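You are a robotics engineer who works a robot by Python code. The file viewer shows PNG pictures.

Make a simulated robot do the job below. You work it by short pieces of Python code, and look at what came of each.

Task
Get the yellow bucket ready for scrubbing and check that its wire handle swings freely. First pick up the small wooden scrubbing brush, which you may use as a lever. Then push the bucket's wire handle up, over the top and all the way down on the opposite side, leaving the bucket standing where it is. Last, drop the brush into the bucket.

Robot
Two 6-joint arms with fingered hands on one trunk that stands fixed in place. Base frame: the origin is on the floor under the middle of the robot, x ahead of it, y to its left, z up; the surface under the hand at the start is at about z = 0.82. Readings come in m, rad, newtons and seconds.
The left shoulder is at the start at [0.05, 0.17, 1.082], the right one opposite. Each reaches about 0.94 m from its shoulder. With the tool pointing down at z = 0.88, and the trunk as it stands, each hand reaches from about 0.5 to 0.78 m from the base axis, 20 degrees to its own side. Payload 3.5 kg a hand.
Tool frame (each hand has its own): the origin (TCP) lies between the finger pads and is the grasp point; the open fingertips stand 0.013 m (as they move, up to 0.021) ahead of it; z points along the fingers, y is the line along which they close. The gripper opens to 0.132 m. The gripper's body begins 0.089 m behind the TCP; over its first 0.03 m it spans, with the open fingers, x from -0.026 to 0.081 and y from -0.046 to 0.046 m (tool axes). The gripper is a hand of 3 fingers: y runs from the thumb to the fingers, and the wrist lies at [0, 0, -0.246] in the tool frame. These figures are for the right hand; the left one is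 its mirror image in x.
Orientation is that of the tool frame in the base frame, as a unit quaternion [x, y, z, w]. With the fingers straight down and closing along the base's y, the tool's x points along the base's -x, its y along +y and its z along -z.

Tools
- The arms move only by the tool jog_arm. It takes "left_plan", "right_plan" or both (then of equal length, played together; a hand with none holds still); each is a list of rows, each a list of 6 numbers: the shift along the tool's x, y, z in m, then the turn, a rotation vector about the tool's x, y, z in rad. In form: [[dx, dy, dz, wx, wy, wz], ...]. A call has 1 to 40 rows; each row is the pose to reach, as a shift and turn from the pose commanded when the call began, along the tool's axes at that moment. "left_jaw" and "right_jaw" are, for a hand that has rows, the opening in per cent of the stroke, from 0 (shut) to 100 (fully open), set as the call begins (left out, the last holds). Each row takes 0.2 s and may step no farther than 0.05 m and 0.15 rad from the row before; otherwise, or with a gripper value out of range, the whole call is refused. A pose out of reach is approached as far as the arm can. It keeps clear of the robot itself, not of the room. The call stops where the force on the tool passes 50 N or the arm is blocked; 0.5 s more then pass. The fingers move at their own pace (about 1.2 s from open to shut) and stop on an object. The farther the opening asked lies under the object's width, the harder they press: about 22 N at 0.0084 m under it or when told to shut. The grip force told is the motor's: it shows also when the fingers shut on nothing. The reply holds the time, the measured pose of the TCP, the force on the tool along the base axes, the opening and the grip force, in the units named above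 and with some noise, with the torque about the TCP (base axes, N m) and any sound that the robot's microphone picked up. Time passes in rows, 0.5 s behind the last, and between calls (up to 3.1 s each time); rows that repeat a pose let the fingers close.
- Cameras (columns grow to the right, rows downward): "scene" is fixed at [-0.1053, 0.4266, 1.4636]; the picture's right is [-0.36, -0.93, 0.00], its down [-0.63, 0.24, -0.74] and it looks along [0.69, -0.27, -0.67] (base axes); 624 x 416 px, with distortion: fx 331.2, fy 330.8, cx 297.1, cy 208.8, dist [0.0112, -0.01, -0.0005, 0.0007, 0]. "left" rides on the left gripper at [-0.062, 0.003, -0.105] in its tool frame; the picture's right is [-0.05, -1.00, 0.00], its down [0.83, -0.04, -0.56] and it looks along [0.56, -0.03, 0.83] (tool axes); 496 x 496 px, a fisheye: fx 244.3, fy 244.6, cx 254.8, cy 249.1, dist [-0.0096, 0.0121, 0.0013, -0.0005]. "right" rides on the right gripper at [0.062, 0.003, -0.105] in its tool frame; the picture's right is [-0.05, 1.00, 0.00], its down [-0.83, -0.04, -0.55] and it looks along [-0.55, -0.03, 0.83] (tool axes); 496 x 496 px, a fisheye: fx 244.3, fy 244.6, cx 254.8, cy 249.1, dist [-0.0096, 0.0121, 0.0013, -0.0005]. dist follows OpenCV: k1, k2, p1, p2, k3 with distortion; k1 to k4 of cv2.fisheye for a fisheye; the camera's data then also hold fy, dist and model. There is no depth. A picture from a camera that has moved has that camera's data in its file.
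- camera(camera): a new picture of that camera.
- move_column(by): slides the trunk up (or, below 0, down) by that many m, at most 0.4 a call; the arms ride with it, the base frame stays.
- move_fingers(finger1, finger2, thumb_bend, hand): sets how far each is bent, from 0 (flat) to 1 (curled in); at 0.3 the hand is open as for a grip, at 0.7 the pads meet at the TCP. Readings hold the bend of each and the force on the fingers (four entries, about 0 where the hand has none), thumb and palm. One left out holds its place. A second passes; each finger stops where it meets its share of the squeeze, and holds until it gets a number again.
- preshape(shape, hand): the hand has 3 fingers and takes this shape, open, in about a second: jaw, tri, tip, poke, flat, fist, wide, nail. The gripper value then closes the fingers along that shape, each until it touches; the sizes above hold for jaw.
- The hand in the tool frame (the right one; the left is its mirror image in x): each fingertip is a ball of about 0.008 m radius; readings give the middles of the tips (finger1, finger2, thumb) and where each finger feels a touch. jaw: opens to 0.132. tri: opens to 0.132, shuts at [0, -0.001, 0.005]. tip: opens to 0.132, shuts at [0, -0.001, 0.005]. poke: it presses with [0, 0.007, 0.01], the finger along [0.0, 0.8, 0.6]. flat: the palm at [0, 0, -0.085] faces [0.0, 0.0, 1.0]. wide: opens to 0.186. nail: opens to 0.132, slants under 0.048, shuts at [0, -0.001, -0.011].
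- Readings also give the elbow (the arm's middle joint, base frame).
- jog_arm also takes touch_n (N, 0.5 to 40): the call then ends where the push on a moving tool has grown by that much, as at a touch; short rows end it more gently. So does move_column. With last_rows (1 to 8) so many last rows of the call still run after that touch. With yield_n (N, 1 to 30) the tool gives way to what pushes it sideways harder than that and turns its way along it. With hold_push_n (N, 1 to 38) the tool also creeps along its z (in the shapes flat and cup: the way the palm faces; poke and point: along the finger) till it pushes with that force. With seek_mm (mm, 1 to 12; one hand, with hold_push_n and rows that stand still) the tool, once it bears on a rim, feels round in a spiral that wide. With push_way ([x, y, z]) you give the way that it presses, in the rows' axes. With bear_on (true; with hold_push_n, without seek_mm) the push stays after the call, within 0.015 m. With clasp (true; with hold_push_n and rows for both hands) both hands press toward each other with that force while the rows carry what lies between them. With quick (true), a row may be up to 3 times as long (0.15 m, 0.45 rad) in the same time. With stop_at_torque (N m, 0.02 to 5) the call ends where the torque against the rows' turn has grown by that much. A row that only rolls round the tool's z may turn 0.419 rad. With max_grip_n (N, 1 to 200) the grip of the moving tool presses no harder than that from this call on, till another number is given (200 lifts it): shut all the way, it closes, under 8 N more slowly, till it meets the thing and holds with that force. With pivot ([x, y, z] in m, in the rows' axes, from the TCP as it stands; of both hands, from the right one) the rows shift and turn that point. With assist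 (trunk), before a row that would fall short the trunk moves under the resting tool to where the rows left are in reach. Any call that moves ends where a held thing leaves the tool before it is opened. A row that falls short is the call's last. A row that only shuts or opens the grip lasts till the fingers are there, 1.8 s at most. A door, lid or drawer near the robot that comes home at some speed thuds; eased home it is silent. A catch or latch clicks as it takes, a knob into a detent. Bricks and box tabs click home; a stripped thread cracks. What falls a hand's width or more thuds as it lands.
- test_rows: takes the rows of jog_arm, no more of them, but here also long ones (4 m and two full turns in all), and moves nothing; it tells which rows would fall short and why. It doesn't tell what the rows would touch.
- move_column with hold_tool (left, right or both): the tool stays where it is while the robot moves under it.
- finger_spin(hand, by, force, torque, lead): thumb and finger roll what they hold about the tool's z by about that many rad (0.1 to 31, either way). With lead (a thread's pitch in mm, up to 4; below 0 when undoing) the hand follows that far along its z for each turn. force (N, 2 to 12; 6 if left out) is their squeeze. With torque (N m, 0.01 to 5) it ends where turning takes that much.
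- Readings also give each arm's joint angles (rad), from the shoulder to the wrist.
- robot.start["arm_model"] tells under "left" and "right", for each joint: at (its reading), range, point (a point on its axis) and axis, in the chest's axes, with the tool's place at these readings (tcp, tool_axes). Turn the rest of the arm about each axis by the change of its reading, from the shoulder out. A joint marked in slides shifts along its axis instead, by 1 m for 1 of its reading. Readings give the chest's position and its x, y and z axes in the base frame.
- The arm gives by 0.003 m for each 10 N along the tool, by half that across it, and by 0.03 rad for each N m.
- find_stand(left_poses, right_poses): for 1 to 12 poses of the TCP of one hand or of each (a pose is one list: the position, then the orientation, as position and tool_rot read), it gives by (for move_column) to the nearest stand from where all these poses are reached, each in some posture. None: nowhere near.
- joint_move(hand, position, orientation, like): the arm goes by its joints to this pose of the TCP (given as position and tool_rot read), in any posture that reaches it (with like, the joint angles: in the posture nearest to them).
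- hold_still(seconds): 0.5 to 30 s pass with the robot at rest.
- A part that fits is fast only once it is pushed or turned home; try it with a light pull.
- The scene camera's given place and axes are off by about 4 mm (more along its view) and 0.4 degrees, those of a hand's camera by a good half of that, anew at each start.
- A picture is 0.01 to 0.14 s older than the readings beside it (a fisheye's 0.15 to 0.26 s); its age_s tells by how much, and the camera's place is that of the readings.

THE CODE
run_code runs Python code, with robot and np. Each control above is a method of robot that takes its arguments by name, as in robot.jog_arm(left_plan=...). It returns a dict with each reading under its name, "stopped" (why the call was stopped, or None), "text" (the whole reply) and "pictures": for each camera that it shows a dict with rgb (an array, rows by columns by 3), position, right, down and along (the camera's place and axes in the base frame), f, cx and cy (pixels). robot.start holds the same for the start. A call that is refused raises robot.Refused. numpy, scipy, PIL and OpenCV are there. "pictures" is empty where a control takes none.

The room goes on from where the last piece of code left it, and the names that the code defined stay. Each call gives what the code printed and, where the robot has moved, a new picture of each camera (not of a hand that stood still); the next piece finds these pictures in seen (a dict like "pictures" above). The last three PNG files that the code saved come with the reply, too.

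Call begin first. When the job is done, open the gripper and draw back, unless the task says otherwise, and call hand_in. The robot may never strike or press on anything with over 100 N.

Request:
begin()

```text
The code runs in /workdir/runs/start0.
t: 0.0
left_position: [0.3451, 0.5344, 1.0501]
left_tool_rot: [0.0, 1.0, 0.0, 0.0]
left_wrist_force: [-0.7, -0.4, 0.0]
left_ft_torque: [-0.01, -0.01, 0.03]
left_width: 0.1321
left_gripper_force: 0.1
left_shape: jaw
left_bend: [0.3, 0.3, 0.3]
left_finger forces: [0.0, 0.0, 0.0, 0.0, 0.0, 0.0]
left_fingertips: [[-0.0121, 0.0741, 0.0056], [0.0121, 0.0743, 0.0053], [-0.0001, -0.0747, 0.0042]]
left_joint angles: [0.89, 2.004, 0.0, 0.096, 0.0, -2.004, 0.681]
left_elbow: [0.2883, 0.4658, 1.2563]
right_position: [0.5726, -0.3039, 1.0451]
right_tool_rot: [0.0, 1.0, 0.0, 0.0]
right_wrist_force: [-0.2, -0.6, -1.1]
right_ft_torque: [-0.01, 0.0, -0.03]
right_width: 0.1317
right_gripper_force: 0.2
right_shape: jaw
right_bend: [0.3, 0.3, 0.3]
right_finger forces: [0.0, 0.0, 0.1, 0.0, 0.1, 0.1]
right_fingertips: [[0.0126, 0.0743, 0.0053], [-0.0116, 0.074, 0.0054], [-0.0006, -0.075, 0.0045]]
right_joint angles: [0.25, 1.943, 0.0, 0.159, 0.0, -1.943, -1.82]
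right_elbow: [0.4787, -0.2802, 1.2534]
trunk travel left (down, up): [-0.567, 0.143]
chest position: [0.0013, -0.0009, 1.081]
chest axes: [[1.0, -0.0002, -0.0007], [0.0002, 1.0, -0.0003], [0.0007, 0.0003, 1.0]]
at 0 s; pictures: scene, right, left
```

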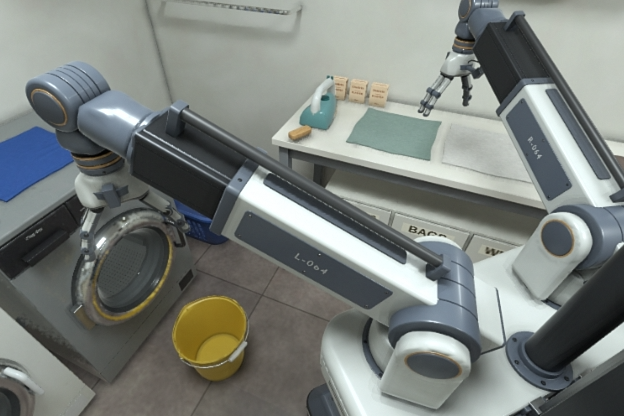

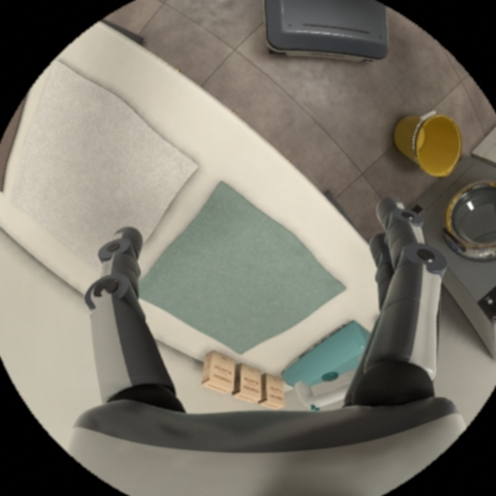

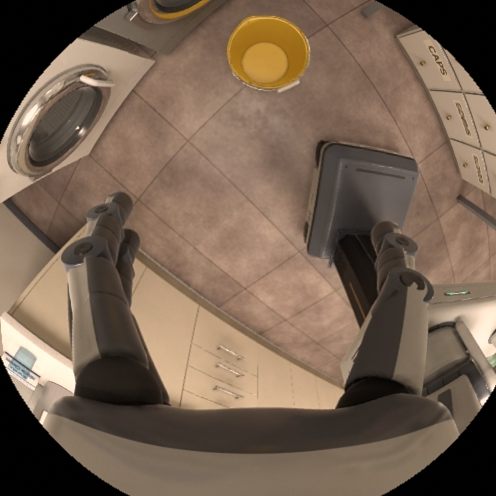

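```python
import cv2, json
from PIL import Image
print(robot.start.keys())
for k,v in robot.start['pictures'].items():
    print(k,{a:(b if a!='rgb' else b.shape) for a,b in v.items()})
print(robot.start['arm_model'])
P0=robot.start['pictures']
def crop(p,box,s,name):
    im=Image.fromarray(p['rgb'] if isinstance(p,dict) else p).crop(box)
    im=im.resize((int(im.width*s),int(im.height*s)),Image.BICUBIC); im.save(name)
crop(P0['scene'],(150,270,280,400),7,'a.png')
crop(P0['scene'],(260,60,420,180),6,'b.png')
crop(P0['left'],(210,0,330,110),8,'c.png')
```

```text
dict_keys(['stopped', 'text', 't', 'left_position', 'left_tool_rot', 'left_wrist_force', 'left_ft_torque', 'left_width', 'left_gripper_force', 'left_shape', 'left_bend', 'left_finger forces', 'left_fingertips', 'left_joint angles', 'left_elbow', 'right_position', 'right_tool_rot', 'right_wrist_force', 'right_ft_torque', 'right_width', 'right_gripper_force', 'right_shape', 'right_bend', 'right_finger forces', 'right_fingertips', 'right_joint angles', 'right_elbow', 'trunk travel left (down, up)', 'chest position', 'chest axes', 'pictures', 'arm_model'])
scene {'position': array([-0.1053,  0.4266,  1.4636]), 'right': array([-0.3615, -0.9324,  0.    ]), 'down': array([-0.6283,  0.2436, -0.7389]), 'along': array([ 0.6889, -0.2671, -0.6738]), 'f': 331.2, 'cx': 297.1, 'cy': 208.8, 'fy': 330.8, 'dist': array([ 0.0112, -0.01  , -0.0005,  0.0007,  0.    ]), 'model': 'radial', 'age_s': 0.038, 'rgb': (416, 624, 3)}
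right {'position': array([ 0.5111, -0.2998,  1.1494]), 'right': array([ 5.290e-02,  9.986e-01, -1.000e-04]), 'down': array([ 0.832 , -0.044 ,  0.5531]), 'along': array([ 0.5524, -0.0293, -0.8331]), 'f': 244.3, 'cx': 254.8, 'cy': 249.1, 'fy': 244.6, 'dist': array([-0.0096,  0.0121,  0.0013, -0.0005]), 'model': 'fisheye', 'age_s': 0.167, 'rgb': (496, 496, 3)}
left {'position': array([0.409 , 0.5368, 1.1552]), 'right': array([ 5.250e-02, -9.986e-01,  8.000e-04]), 'down': array([-0.8306, -0.0433,  0.5552]), 'along': array([-0.5543, -0.0298, -0.8317]), 'f': 244.3, 'cx': 254.8, 'cy': 249.1, 'fy': 244.6, 'dist': array([-0.0096,  0.0121,  0.0013, -0.0005]), 'model': 'fisheye', 'age_s': 0.186, 'rgb': (496, 496, 3)}
{'left': {'at': [0.88977, 2.00451, 0.0, 0.09599, -0.00017, -2.00434, 0.68068], 'range': [[-1.8675, 1.8675], [0.66323, 2.40855], [0.0, 0.0], [0.0, 0.27925], [-2.86234, 2.86234], [-2.00713, 2.00713], [-3.00197, 3.00197]], 'point': [[0.0493, 0.1697, -0.1292], [0.0492, 0.1697, 0.0008], [0.2205, 0.3812, 0.1271], [0.2867, 0.4629, 0.1759], [0.2867, 0.4629, 0.1759], [0.3438, 0.5334, 0.218], [0.3439, 0.5334, 0.153]], 'axis': [[-0.0007, -0.0003, 1.0], [0.777, -0.6295, 0.0004], [0.0, 0.0, 0.0], [0.571, 0.7049, 0.4208], [-0.571, -0.7049, -0.4208], [0.777, -0.6295, 0.0003], [-0.0007, -0.0005, 1.0]], 'slides': [False, False, False, True, False, False, False], 'tcp': [0.344, 0.5335, -0.0284], 'tool_axes': [[-1.0, 0.0002, -0.0007], [0.0002, 1.0, 0.0005], [0.0007, 0.0005, -1.0]]}, 'right': {'at': [0.24993, 1.94185, 0.0, 0.15882, 0.0, -1.94185, -1.82073], 'range': [[-1.8675, 1.8675], [0.66323, 2.40855], [0.0, 0.0], [0.0, 0.27925], [-2.86234, 2.86234], [-2.00713, 2.00713], [-3.00197, 3.00197]], 'point': [[0.0493, -0.1703, -0.1293], [0.0492, -0.1703, 0.0007], [0.32, -0.2395, 0.1097], [0.4814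, -0.2808, 0.1747], [0.4814, -0.2808, 0.1747], [0.5717, -0.3038, 0.211], [0.5718, -0.3038, 0.146]], 'axis': [[0.0007, 0.0003, -1.0], [-0.2474, -0.9689, -0.0005], [0.0, 0.0, 0.0], [0.9027, -0.2307, 0.3632], [0.9027, -0.2307, 0.3632], [-0.2474, -0.9689, -0.0004], [0.0008, 0.0002, -1.0]], 'slides': [False, False, False, True, False, False, False], 'tcp': [0.5719, -0.3038, -0.0354], 'tool_axes': [[-1.0, 0.0001, -0.0008], [0.0001, 1.0, 0.0002], [0.0008, 0.0002, -1.0]]}}
at 0 s; pictures: a.png, b.png, c.png
```

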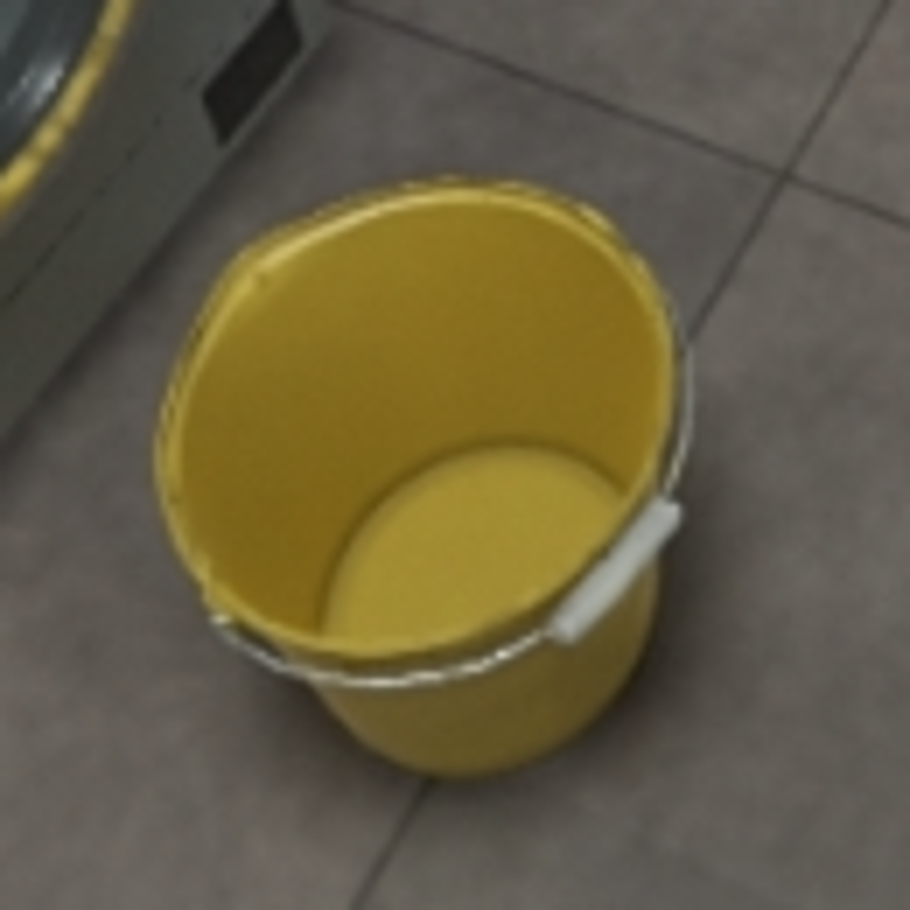

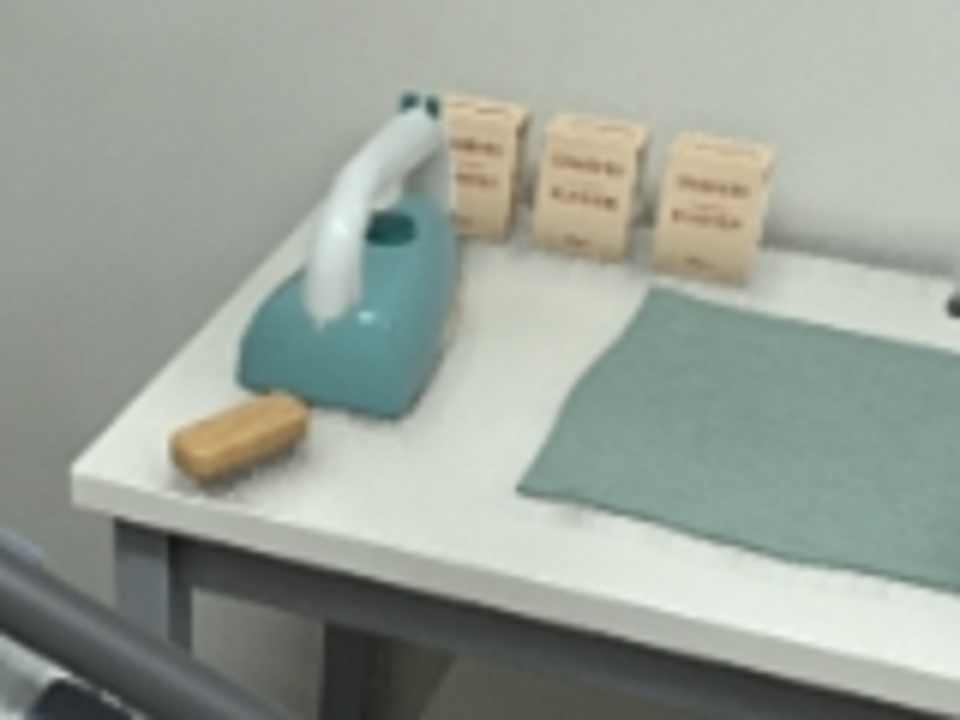

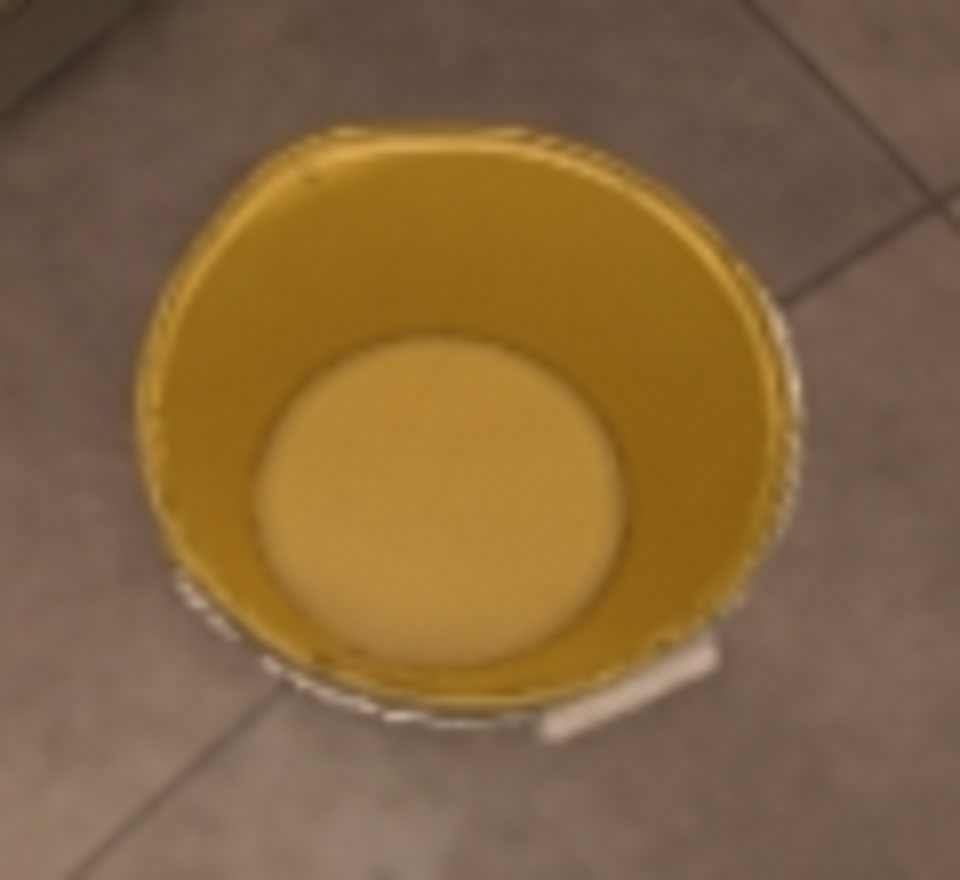

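```python
from scipy.spatial.transform import Rotation as Rot
from scipy.optimize import least_squares
np.set_printoptions(precision=4,suppress=True,linewidth=160)
def KD(p):
    return np.array([[p['f'],0,p['cx']],[0,p['fy'],p['cy']],[0,0,1.]]),np.array(p['dist'],float)
def Rc(p): return np.array([p['right'],p['down'],p['along']]).T
def ray(p,uv):
    K,D=KD(p); u=np.array(uv,float).reshape(-1,1,2)
    if p['model']=='fisheye':
        x=(uv[0]-K[0,2])/K[0,0]; y=(uv[1]-K[1,2])/K[1,1]
        td=np.hypot(x,y); th=td
        for _ in range(20):
            th=td/(1+D[0]*th**2+D[1]*th**4+D[2]*th**6+D[3]*th**8)
        d=np.array([np.sin(th)*x/max(td,1e-9),np.sin(th)*y/max(td,1e-9),np.cos(th)])
    else:
        x=cv2.undistortPoints(u,K,D).ravel(); d=np.array([x[0],x[1],1.])
    d=Rc(p)@d; return np.array(p['position']),d/np.linalg.norm(d)
def proj(p,X):
    X=np.atleast_2d(X); K,D=KD(p); c=(X-p['position'])@Rc(p)
    if p['model']=='fisheye':
        r=np.hypot(c[:,0],c[:,1]); th=np.arctan2(r,c[:,2])
        td=th*(1+D[0]*th**2+D[1]*th**4+D[2]*th**6+D[3]*th**8)
        return np.c_[K[0,0]*td*c[:,0]/np.maximum(r,1e-9)+K[0,2],K[1,1]*td*c[:,1]/np.maximum(r,1e-9)+K[1,2]]
    return cv2.projectPoints(c.reshape(-1,1,3),np.zeros(3),np.zeros(3),K,D)[0].reshape(-1,2)
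def onz(p,uv,z):
    o,d=ray(p,uv); return o+d*(z-o[2])/d[2]
def tri(*obs):
    A=np.zeros((3,3));b=np.zeros(3);R=[]
    for p,uv in obs:
        o,d=ray(p,uv);M=np.eye(3)-np.outer(d,d);A+=M;b+=M@o;R.append((o,M))
    X=np.linalg.solve(A,b); return X,[round(float(np.linalg.norm(M@(X-o))),4) for o,M in R]
def cp(box,s,u,v): return (box[0]+u/s-0.5,box[1]+v/s-0.5)
S=P0['scene'];L=P0['left'];Rr=P0['right']
crop(Rr,(380,95,480,195),9,'a.png')
bs=(150,270);bl=(210,0)
print('grip a',tri((S,cp(bs,7,565,632)),(L,cp(bl,8,545,730))))
print('grip b',tri((S,cp(bs,7,672,505)),(L,cp(bl,8,715,650))))
print('spout',tri((S,cp(bs,7,262,282)),(L,cp(bl,8,312,178))))
print('floor x',tri((S,cp(bs,7,785,175)),(L,cp(bl,8,935,205))))
for uv in [(185,450),(215,470),(280,400),(305,415),(240,430)]:
    print(onz(S,cp((260,60),6,*uv),0.85))
for uv in [(75,465),(960,665),(310,215),(240,385),(400,415),(520,490)]:
    print('table',onz(S,cp((260,60),6,*uv),0.82))
```

```text
grip a (array([0.4686, 0.4625, 0.2458]), [0.003, 0.003])
grip b (array([0.5134, 0.3924, 0.2498]), [0.0043, 0.0043])
spout (array([0.7228, 0.5787, 0.2596]), [0.005, 0.005])
floor x (array([0.8303, 0.2523, 0.0329]), [0.0023, 0.0023])
[0.9061 0.061  0.85  ]
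[0.8775 0.0524 0.85  ]
[ 0.9426 -0.0164  0.85  ]
[ 0.9193 -0.0237  0.85  ]
[0.9166 0.0209 0.85  ]
table [0.9632 0.1142 0.82  ]
table [ 0.5825 -0.2728  0.82  ]
table [ 1.254  -0.1698  0.82  ]
table [ 1.0224 -0.0209  0.82  ]
table [ 0.9468 -0.1035  0.82  ]
table [ 0.8347 -0.1331  0.82  ]
at 0 s; pictures: a.png
```

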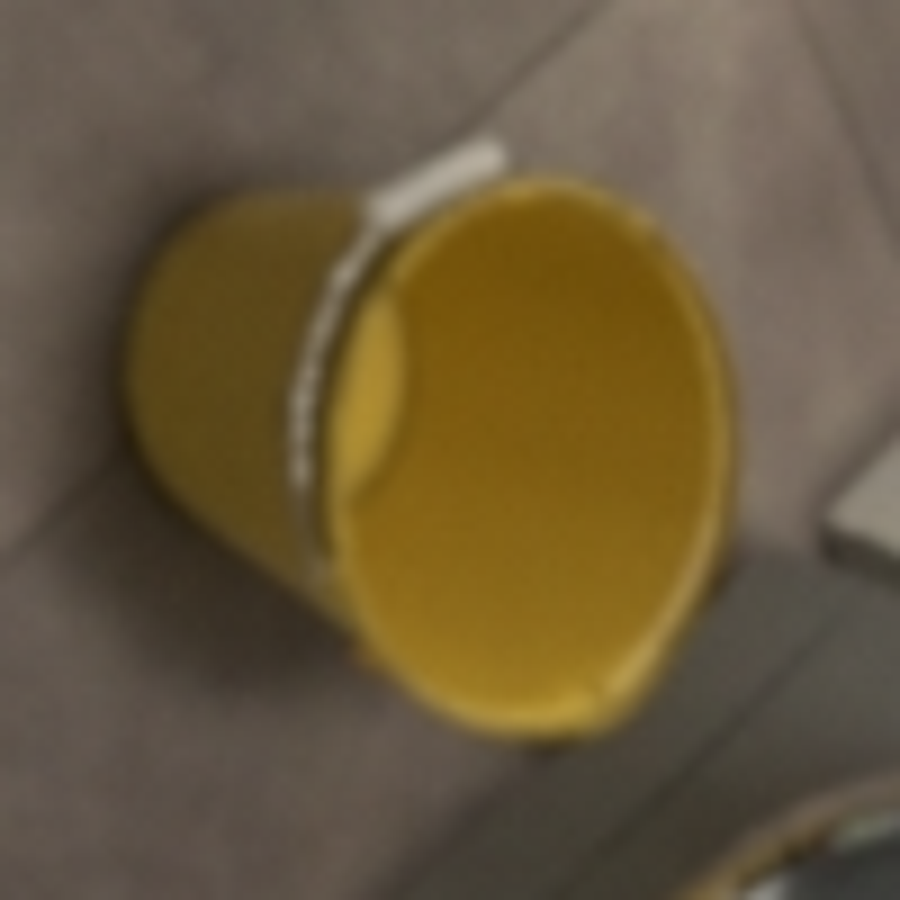

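```python
crop(S,(0,130,260,416),3.6,'a.png')
crop(Rr,(250,160,496,420),4,'b.png')
crop(L,(0,0,250,220),4,'c.png')
for uv in [(110,382),(197,282),(95,393),(75,415)]:
    print('floor',onz(S,uv,0.0))
last=dict(robot.start)
def upd(r):
    global last
    last.update({k:v for k,v in r.items() if k not in('pictures',)}); return r
def pose(h): return np.array(last[h+'_position'],float),Rot.from_quat(last[h+'_tool_rot'])
def mkrows(h,wps,ds=0.03,da=0.1,start=None):
    p0,R0=start or pose(h); rows=[];pp,RR=p0,R0
    for p,R in wps:
        p=np.array(p,float); R=RR if R is None else R
        rv=(RR.inv()*R).as_rotvec()
        n=max(1,int(np.ceil(max(np.linalg.norm(p-pp)/ds,np.linalg.norm(rv)/da))))
        for i in range(1,n+1):
            q=pp+(p-pp)*i/n; Q=RR*Rot.from_rotvec(rv*i/n)
            rows.append(list(map(float,np.r_[R0.inv().apply(q-p0),(R0.inv()*Q).as_rotvec()])))
        pp,RR=p,R
    return rows
def rep(h,r=None):
    p,R=pose(h)
    print('t',last['t'],'stop',last.get('stopped'),'p',p,'z',R.apply([0,0,1]),'y',R.apply([0,1,0]),'F',last[h+'_wrist_force'],'w',last[h+'_width'],'g',last[h+'_gripper_force'],'q',last[h+'_joint angles'],'chest',last['chest position'][2])
def go(h,wps,ds=0.03,da=0.1,jaw=None,hold=0,**kw):
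    rows=mkrows(h,wps,ds,da); rows+= [rows[-1]]*hold
    a={h+'_plan':rows}
    if jaw is not None: a[h+'_jaw']=jaw
    r=upd(robot.jog_arm(**a,**kw)); rep(h)
    ex=[l for l in r['text'].split('\n') if not l.startswith(('left_','right_','t:','chest','trunk'))]
    print(ex); return r
def test(h,wps,ds=0.03,da=0.1):
    r=robot.test_rows(**{h+'_plan':mkrows(h,wps,ds,da)}); print(r['text'] if isinstance(r,dict) else r); return r
def frame(z,y):
    z=np.array(z,float);z/=np.linalg.norm(z);y=np.array(y,float);y=y-z*(y@z);y/=np.linalg.norm(y)
    return Rot.from_matrix(np.c_[np.cross(y,z),y,z])
def cam(n):
    r=robot.camera(camera=n); return r['pictures'][n]
```

```text
floor [0.6738 0.9601 0.    ]
floor [1.047  0.5463 0.    ]
floor [0.6499 1.0161 0.    ]
floor [ 0.5911  1.0847 -0.    ]
at 0 s; pictures: a.png, b.png, c.png
```

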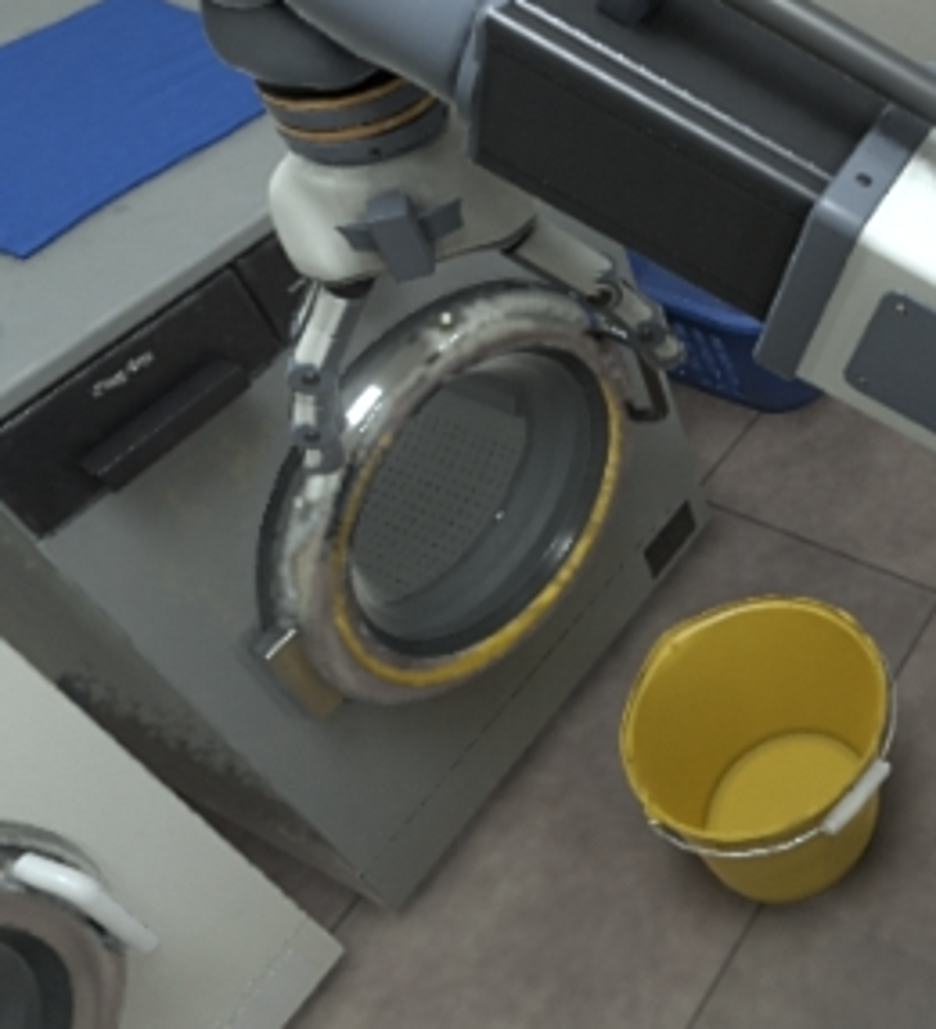

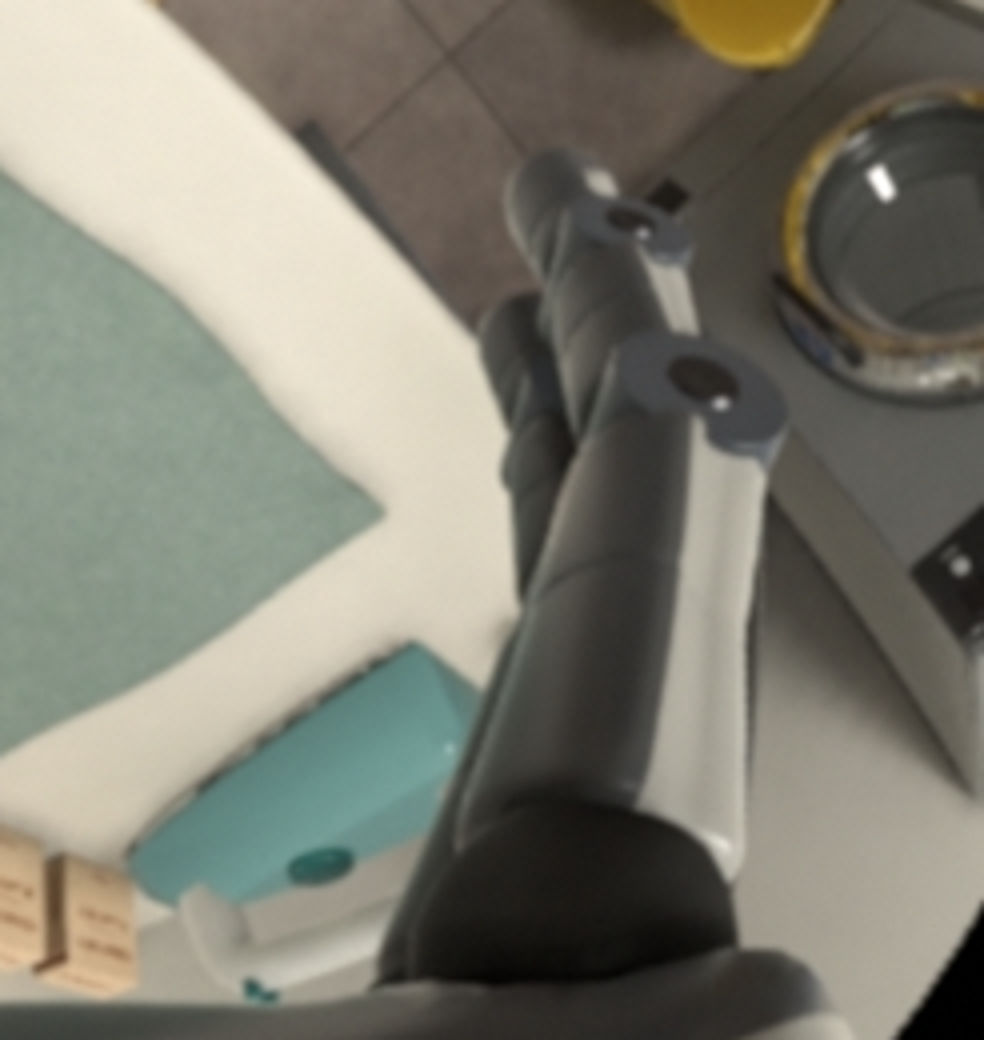

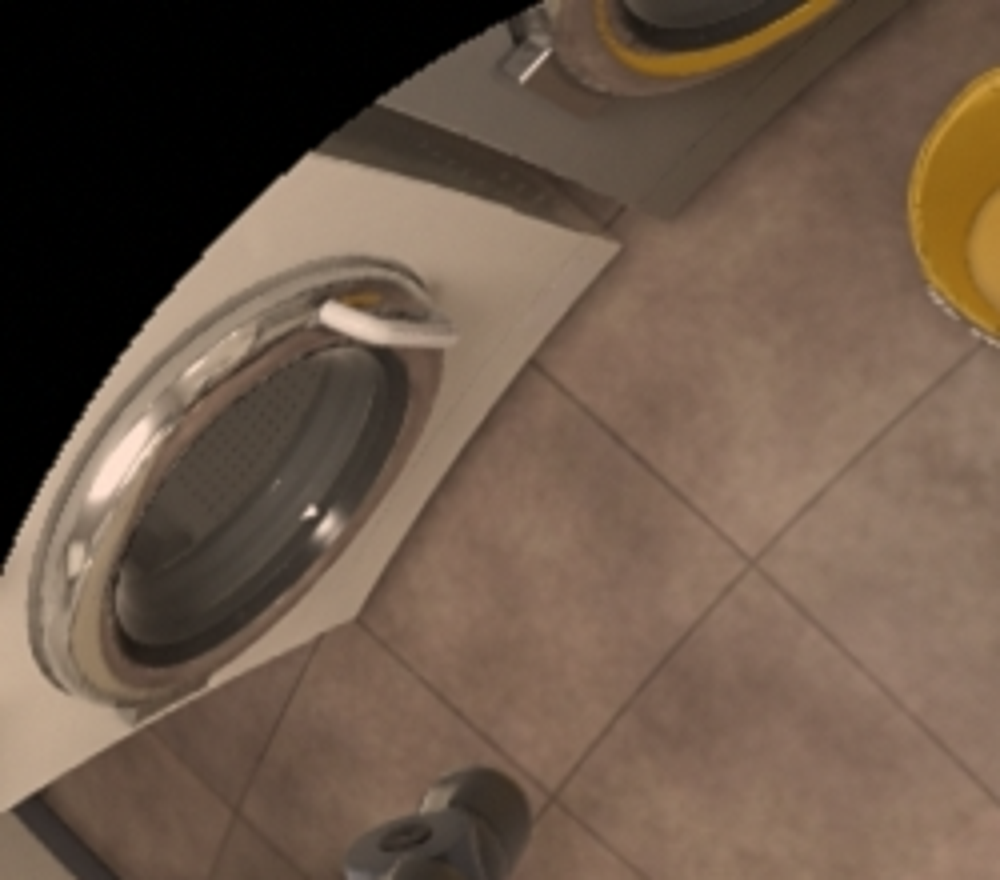

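```python
Rdown=Rot.from_quat([0,1,0,0])
def Rz(d): return Rot.from_euler('z',d,degrees=True)
def Ry(d): return Rot.from_euler('y',d,degrees=True)
go('right',[((0.64,-0.25,1.03),Rz(45)*Ry(-15)*Rdown)])
w=[((0.50,0.40,1.05),Ry(-15)*Rdown),((0.72,0.10,1.04),Rz(-8)*Ry(-60)*Rdown)]
test('left',w)
go('left',w)
```

```text
t 3.0 stop None p [ 0.6398 -0.2492  1.0311] z [ 0.1812  0.1844 -0.966 ] y [-0.7068  0.7074  0.0025] F [0.4, -0.3, -0.2] w 0.1317 g 0.0 q [0.225, 1.895, 0.0, 0.169, 0.225, -1.751, -2.524] chest 1.081
["right joints allow a turn about the tool's z of: [5.411, -0.349]"]
every row is in reach
left fingertips at the last pose, as now bent (base frame): [[0.74, 0.171, 1.051], [0.728, 0.173, 1.03], [0.712, 0.024, 1.041]]
t 8.1 stop None p [0.7184 0.0999 1.0432] z [ 0.8566 -0.123  -0.5012] y [ 0.1413  0.99   -0.0015] F [0.0, 0.0, -0.3] w 0.1321 g 0.1 q [-0.087, 1.758, 0.0, 0.045, 0.072, -0.714, 1.492] chest 1.081
["left joints allow a turn about the tool's z of: [4.363, -1.396]"]
at 8 s; pictures: scene, right, left
```

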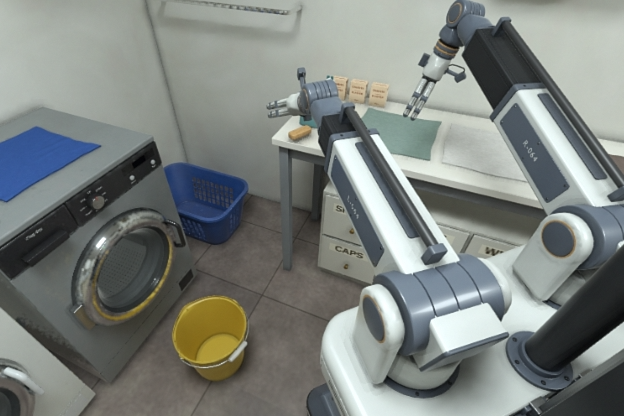

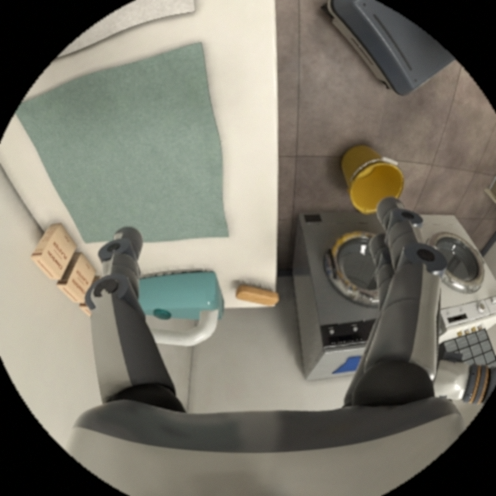

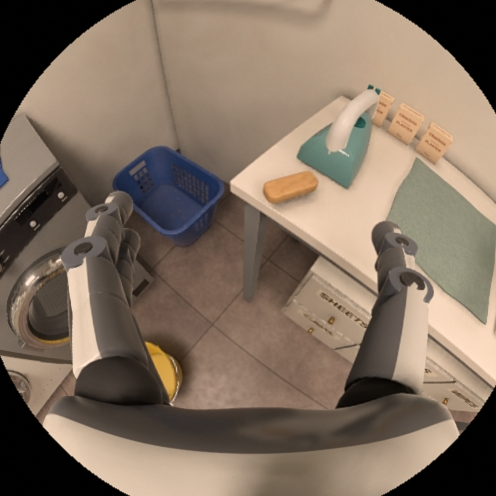

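```python
P1=dict(seen)
crop(P1['left'],(220,120,360,240),7,'a.png')
crop(P1['right'],(200,255,300,335),10,'b.png')
crop(P1['scene'],(260,100,340,160),12,'c.png')
```

```text
at 8 s; pictures: a.png, b.png, c.png
```

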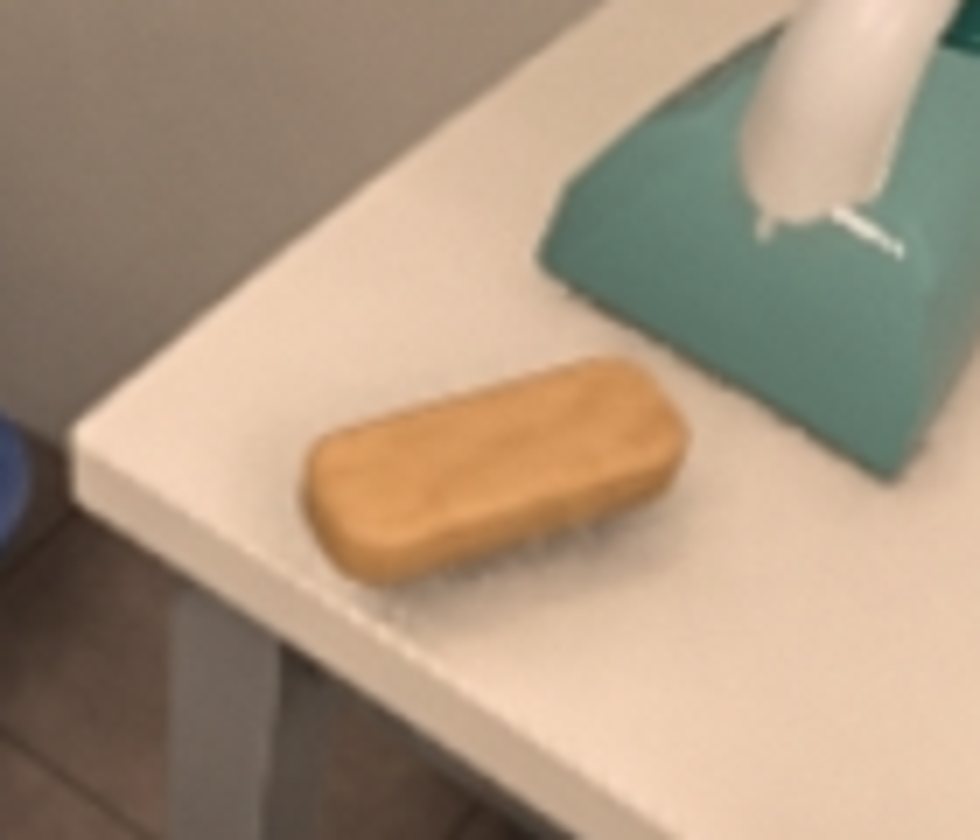

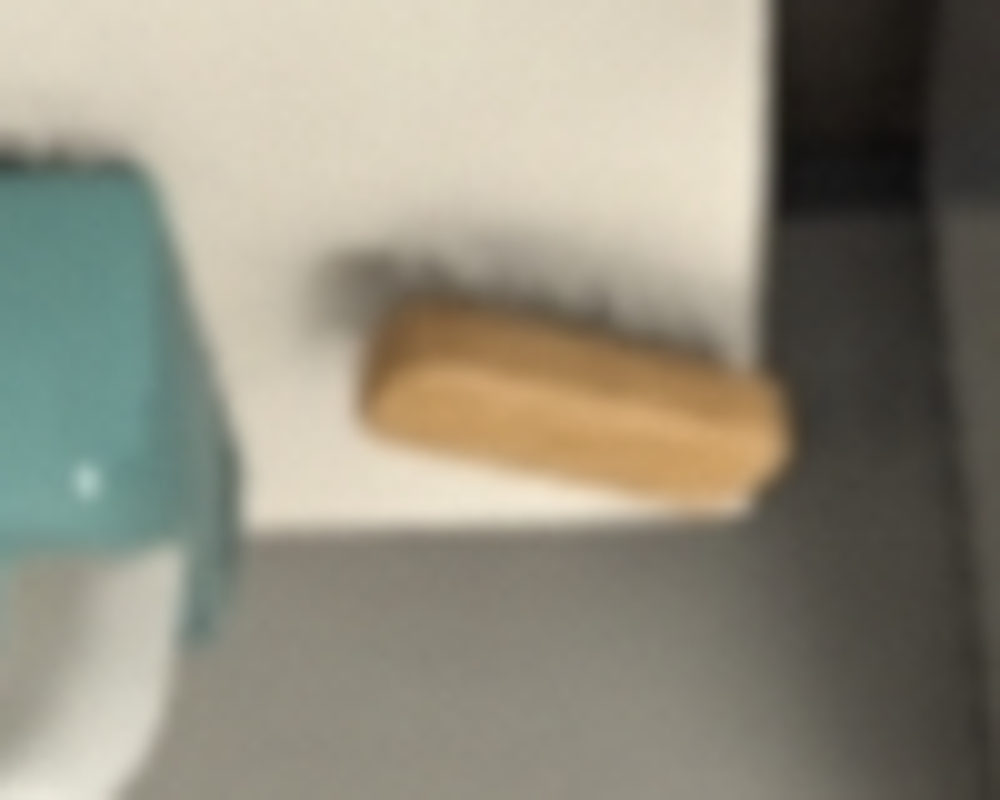

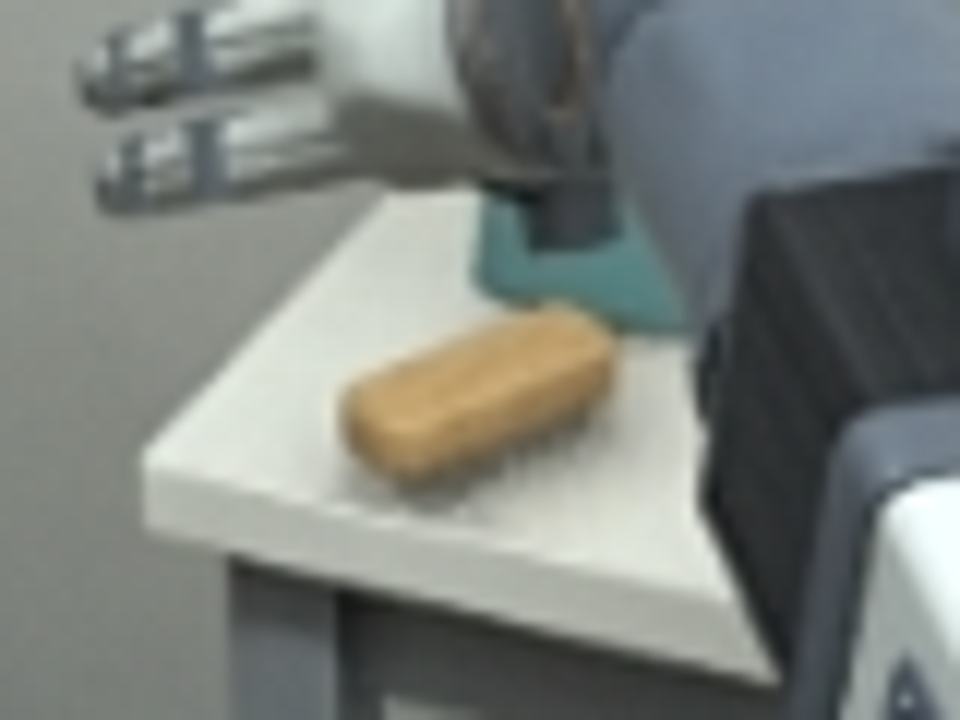

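```python
l=lambda u,v:(P1['left'],cp((220,120),7,u,v)); r_=lambda u,v:(P1['right'],cp((200,255),10,u,v)); s_=lambda u,v:(P1['scene'],cp((260,100),12,u,v))
print('corner',tri(l(75,435),r_(748,512),s_(145,462)))
print('iron corner',tri(l(890,482),r_(140,165)))
print('top centre',tri(l(500,450),r_(580,440),s_(480,375)))
print('near-left corner',tri(l(375,540),r_(775,435),s_(400,440)))
print('near-right corner',tri(l(683,440),r_(430,372),s_(610,345)))
for z in (0.85,0.86):
  for uv in [(312,460),(345,520),(385,543),(530,497),(670,455),(685,425),(655,380),(615,358),(470,395),(340,432)]:
    print(z,uv,onz(*l(*uv),z))
for uv in [(540,262),(890,482)]: print('iron',onz(*l(*uv),0.825))
for uv in [(75,435),(670,835),(610,0)]: print('table',onz(*l(*uv),0.82))
```

```text
corner (array([0.9611, 0.1111, 0.8153]), [0.006, 0.0012, 0.0055])
iron corner (array([ 0.921 , -0.1047,  0.8294]), [0.0012, 0.0012])
top centre (array([0.9193, 0.013 , 0.8485]), [0.0063, 0.0011, 0.0064])
near-left corner (array([0.8946, 0.0479, 0.8463]), [0.0075, 0.0024, 0.0072])
near-right corner (array([ 0.9181, -0.0312,  0.8508]), [0.0072, 0.0025, 0.0074])
0.85 (312, 460) [0.9161 0.052  0.85  ]
0.85 (345, 520) [0.8979 0.047  0.85  ]
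0.85 (385, 543) [0.8908 0.039  0.85  ]
0.85 (530, 497) [0.9024 0.003  0.85  ]
0.85 (670, 455) [ 0.9144 -0.0347  0.85  ]
0.85 (685, 425) [ 0.9241 -0.0413  0.85  ]
0.85 (655, 380) [ 0.9392 -0.0375  0.85  ]
0.85 (615, 358) [ 0.9469 -0.0288  0.85  ]
0.85 (470, 395) [0.9349 0.011  0.85  ]
0.85 (340, 432) [0.9244 0.0443 0.85  ]
0.86 (312, 460) [0.9076 0.054  0.86  ]
0.86 (345, 520) [0.89   0.0492 0.86  ]
0.86 (385, 543) [0.8831 0.0414 0.86  ]
0.86 (530, 497) [0.8944 0.0066 0.86  ]
0.86 (670, 455) [ 0.906  -0.0299  0.86  ]
0.86 (685, 425) [ 0.9153 -0.0362  0.86  ]
0.86 (655, 380) [ 0.9299 -0.0325  0.86  ]
0.86 (615, 358) [ 0.9373 -0.0242  0.86  ]
0.86 (470, 395) [0.9258 0.0144 0.86  ]
0.86 (340, 432) [0.9156 0.0465 0.86  ]
iron [ 1.0093 -0.0279  0.825 ]
iron [ 0.926  -0.1085  0.825 ]
table [0.955  0.1053 0.82  ]
table [ 0.8279 -0.0209  0.82  ]
table [ 1.1541 -0.0883  0.82  ]
at 8 s; pictures: none, as the robot has not moved
```

```python
def Rtool(az,pitch,flip=False):
    # tool leaning 'pitch' deg from straight down toward azimuth az; flip: tool +x points outward
    R=Rz(az)*Ry(-pitch)*Rdown
    return R*Rz(180) if flip else R
w=[((0.58,0.36,1.0),Rtool(20,20)),((0.50,0.42,0.85),Rtool(30,0)*Rz(-90)),((0.46,0.40,0.62),Rtool(32,0,True))]
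test('left',w,0.04,0.14)
print(len(mkrows('left',w,0.04,0.14)))
w2=[((0.58,0.36,1.0),Rtool(20,20)),((0.50,0.42,0.85),Rtool(30,0)*Rz(90)),((0.46,0.40,0.62),Rtool(32,0,True))]
test('left',w2,0.04,0.14)
```

```text
left hand would fall short: row 20, 21, 22, 23, 24, 25, 26, 27, 28, 29, 30, 31, 32, 33 (row 20: joint 6 at its end (1 is at the shoulder); short by 0.003 m and 0.035 rad; another posture of the arm reaches the last pose; with assist the robot looks for a place from which the rows are in reach)
left fingertips at the last pose, as now bent (base frame): [[0.49, 0.33, 0.614], [0.511, 0.343, 0.615], [0.421, 0.463, 0.616]]
33
every row is in reach
left fingertips at the last pose, as now bent (base frame): [[0.49, 0.33, 0.614], [0.511, 0.343, 0.615], [0.421, 0.463, 0.616]]
at 8 s; pictures: scene
```

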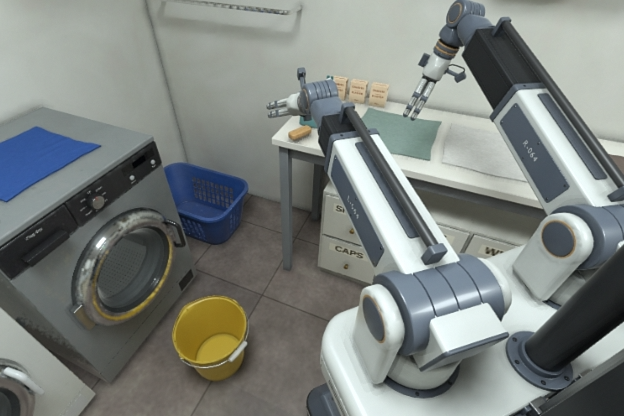

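```python
go('left',w2,0.04,0.14,hold=2)
V=[cam('left')]
w=[((0.45,0.39,0.40),Rtool(32,0,True))]
test('left',w)
go('left',w,hold=3)
V.append(cam('left'))
Image.fromarray(V[0]['rgb']).resize((992,992),Image.BICUBIC).save('a.png')
Image.fromarray(V[1]['rgb']).resize((992,992),Image.BICUBIC).save('b.png')
```

```text
t 14.9 stop None p [0.4617 0.3999 0.6191] z [-0.0011  0.0038 -1.    ] y [ 0.5285 -0.8489 -0.0038] F [-0.1, 0.4, -0.2] w 0.1321 g 0.0 q [0.506, 1.143, 0.0, 0.098, -0.003, -1.143, -1.518] chest 1.081
["left joints allow a turn about the tool's z of: [1.396, -4.538]"]
every row is in reach
left fingertips at the last pose, as now bent (base frame): [[0.479, 0.32, 0.396], [0.5, 0.333, 0.396], [0.41, 0.452, 0.396]]
t 17.8 stop None p [0.4513 0.3889 0.4009] z [ 0.0025 -0.0014 -1.    ] y [ 0.5306 -0.8476  0.0025] F [-0.5, 0.4, -1.0] w 0.1321 g 0.0 q [0.501, 0.812, 0.0, 0.209, 0.005, -0.808, -1.517] chest 1.081
["left joints allow a turn about the tool's z of: [1.396, -4.538]"]
at 18 s; pictures: scene, left, a.png, b.png
```

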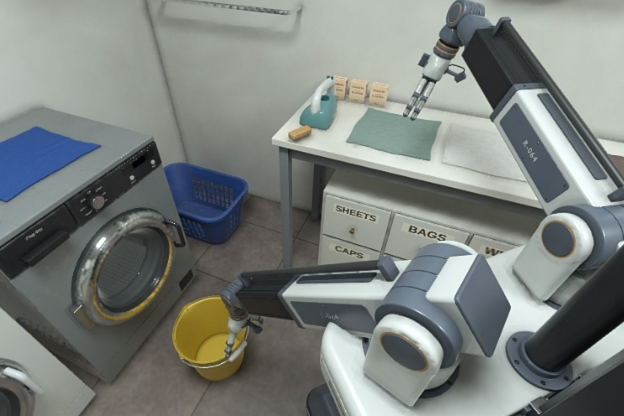

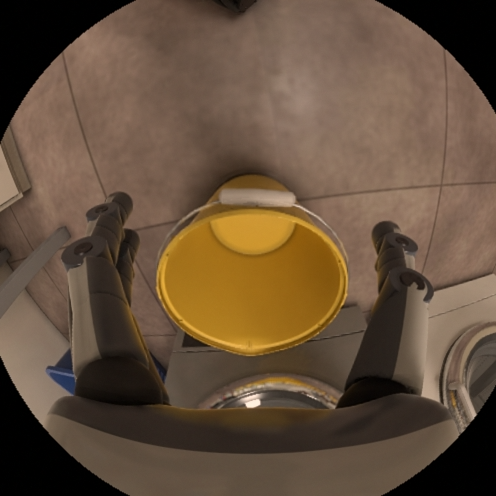

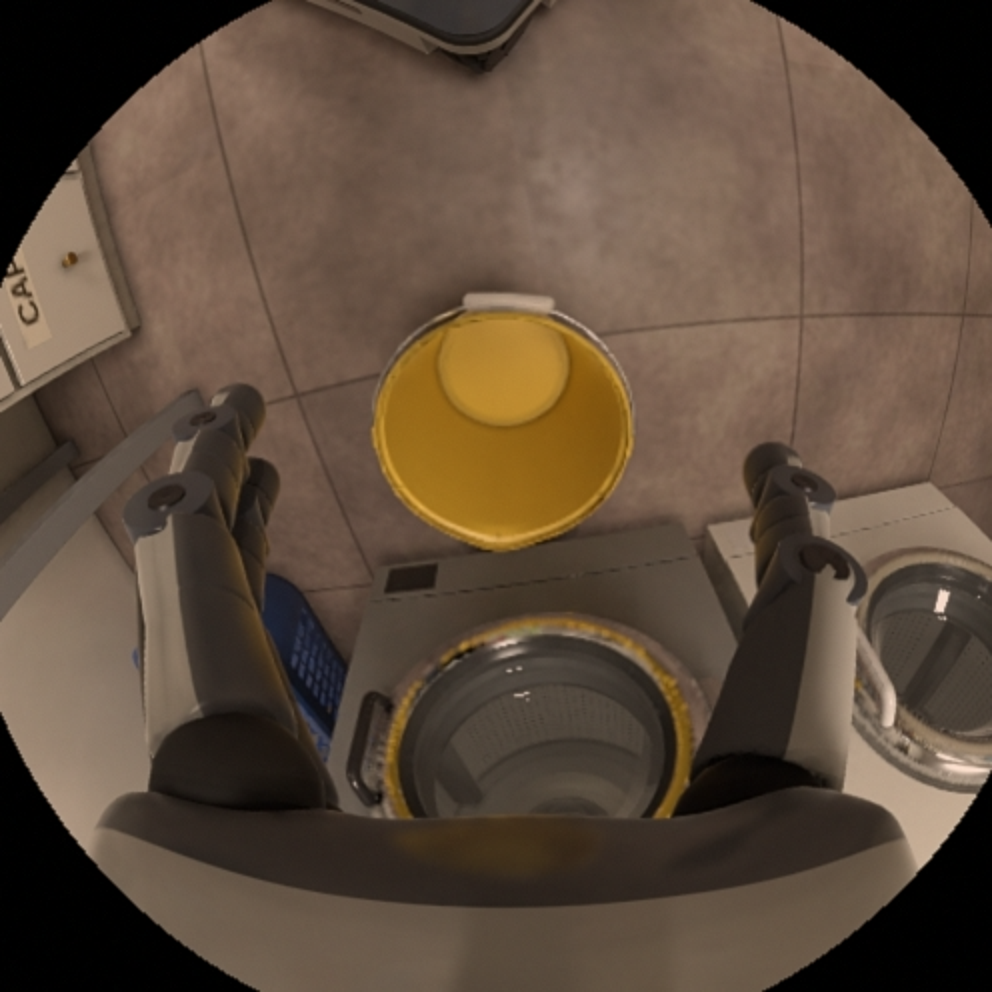

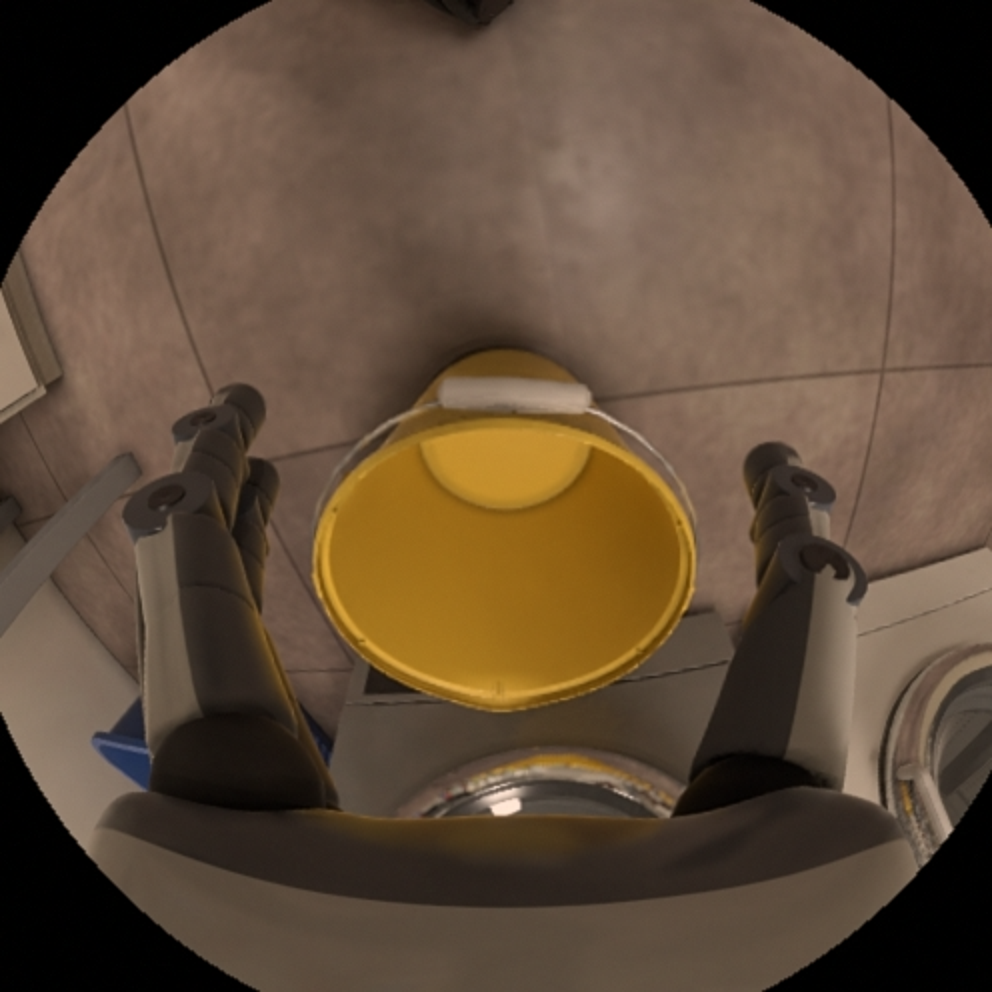

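```python
go('right',[((0.64,-0.25,1.10),Rz(30)*Ry(-35)*Rdown)])
r=upd(robot.move_column(by=-0.15,hold_tool='both')); rep('left');rep('right')
go('left',[((0.545,0.46,0.34),Rtool(32,0,True))],hold=3)
V.append(cam('left'))
w=[((0.545,0.46,0.38),Rtool(32,0,True)),((0.44,0.40,0.36),Rtool(32,15,True))]
go('left',w,hold=3)
V.append(cam('left'))
Image.fromarray(V[2]['rgb']).resize((992,992),Image.BICUBIC).save('a.png')
Image.fromarray(V[3]['rgb']).resize((992,992),Image.BICUBIC).save('b.png')
```

```text
t 19.3 stop None p [ 0.6395 -0.2489  1.1002] z [ 0.4967  0.2839 -0.8202] y [-0.5011  0.8654 -0.0038] F [0.0, -0.5, 0.7] w 0.1317 g 0.0 q [0.311, 1.995, 0.0, 0.117, 0.436, -1.557, -2.314] chest 1.081
["right joints allow a turn about the tool's z of: [5.236, -0.698]"]
t 22.1 stop None p [0.4518 0.3893 0.4022] z [ 0.0025 -0.0014 -1.    ] y [ 0.5306 -0.8476  0.0025] F [-0.5, -0.5, -0.6] w 0.1321 g 0.1 q [0.503, 1.018, 0.0, 0.117, 0.003, -1.014, -1.517] chest 0.9322
t 22.1 stop None p [ 0.639  -0.249   1.1006] z [ 0.4963  0.2844 -0.8203] y [-0.5027  0.8645 -0.0044] F [0.4, 1.0, 0.2] w 0.1317 g 0.0 q [0.311, 2.22, 0.0, 0.195, 0.445, -1.761, -2.22] chest 0.9322
t 23.8 stop None p [0.5446 0.4603 0.3377] z [ 0.0025 -0.0014 -1.    ] y [ 0.5306 -0.8476  0.0025] F [0.6, 0.4, -0.4] w 0.1321 g 0.1 q [0.532, 1.026, 0.0, 0.248, 0.003, -1.025, -1.546] chest 0.9322
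["left joints allow a turn about the tool's z of: [1.396, -4.538]"]
t 25.9 stop None p [0.4395 0.4007 0.361 ] z [ 0.2168  0.1364 -0.9666] y [ 0.5296 -0.8483 -0.0009] F [-0.5, -0.2, -0.4] w 0.1321 g 0.1 q [0.527, 0.866, 0.0, 0.091, -0.017, -0.607, -1.525] chest 0.9322
["left joints allow a turn about the tool's z of: [1.396, -4.538]"]
at 26 s; pictures: scene, right, left, a.png, b.png
```

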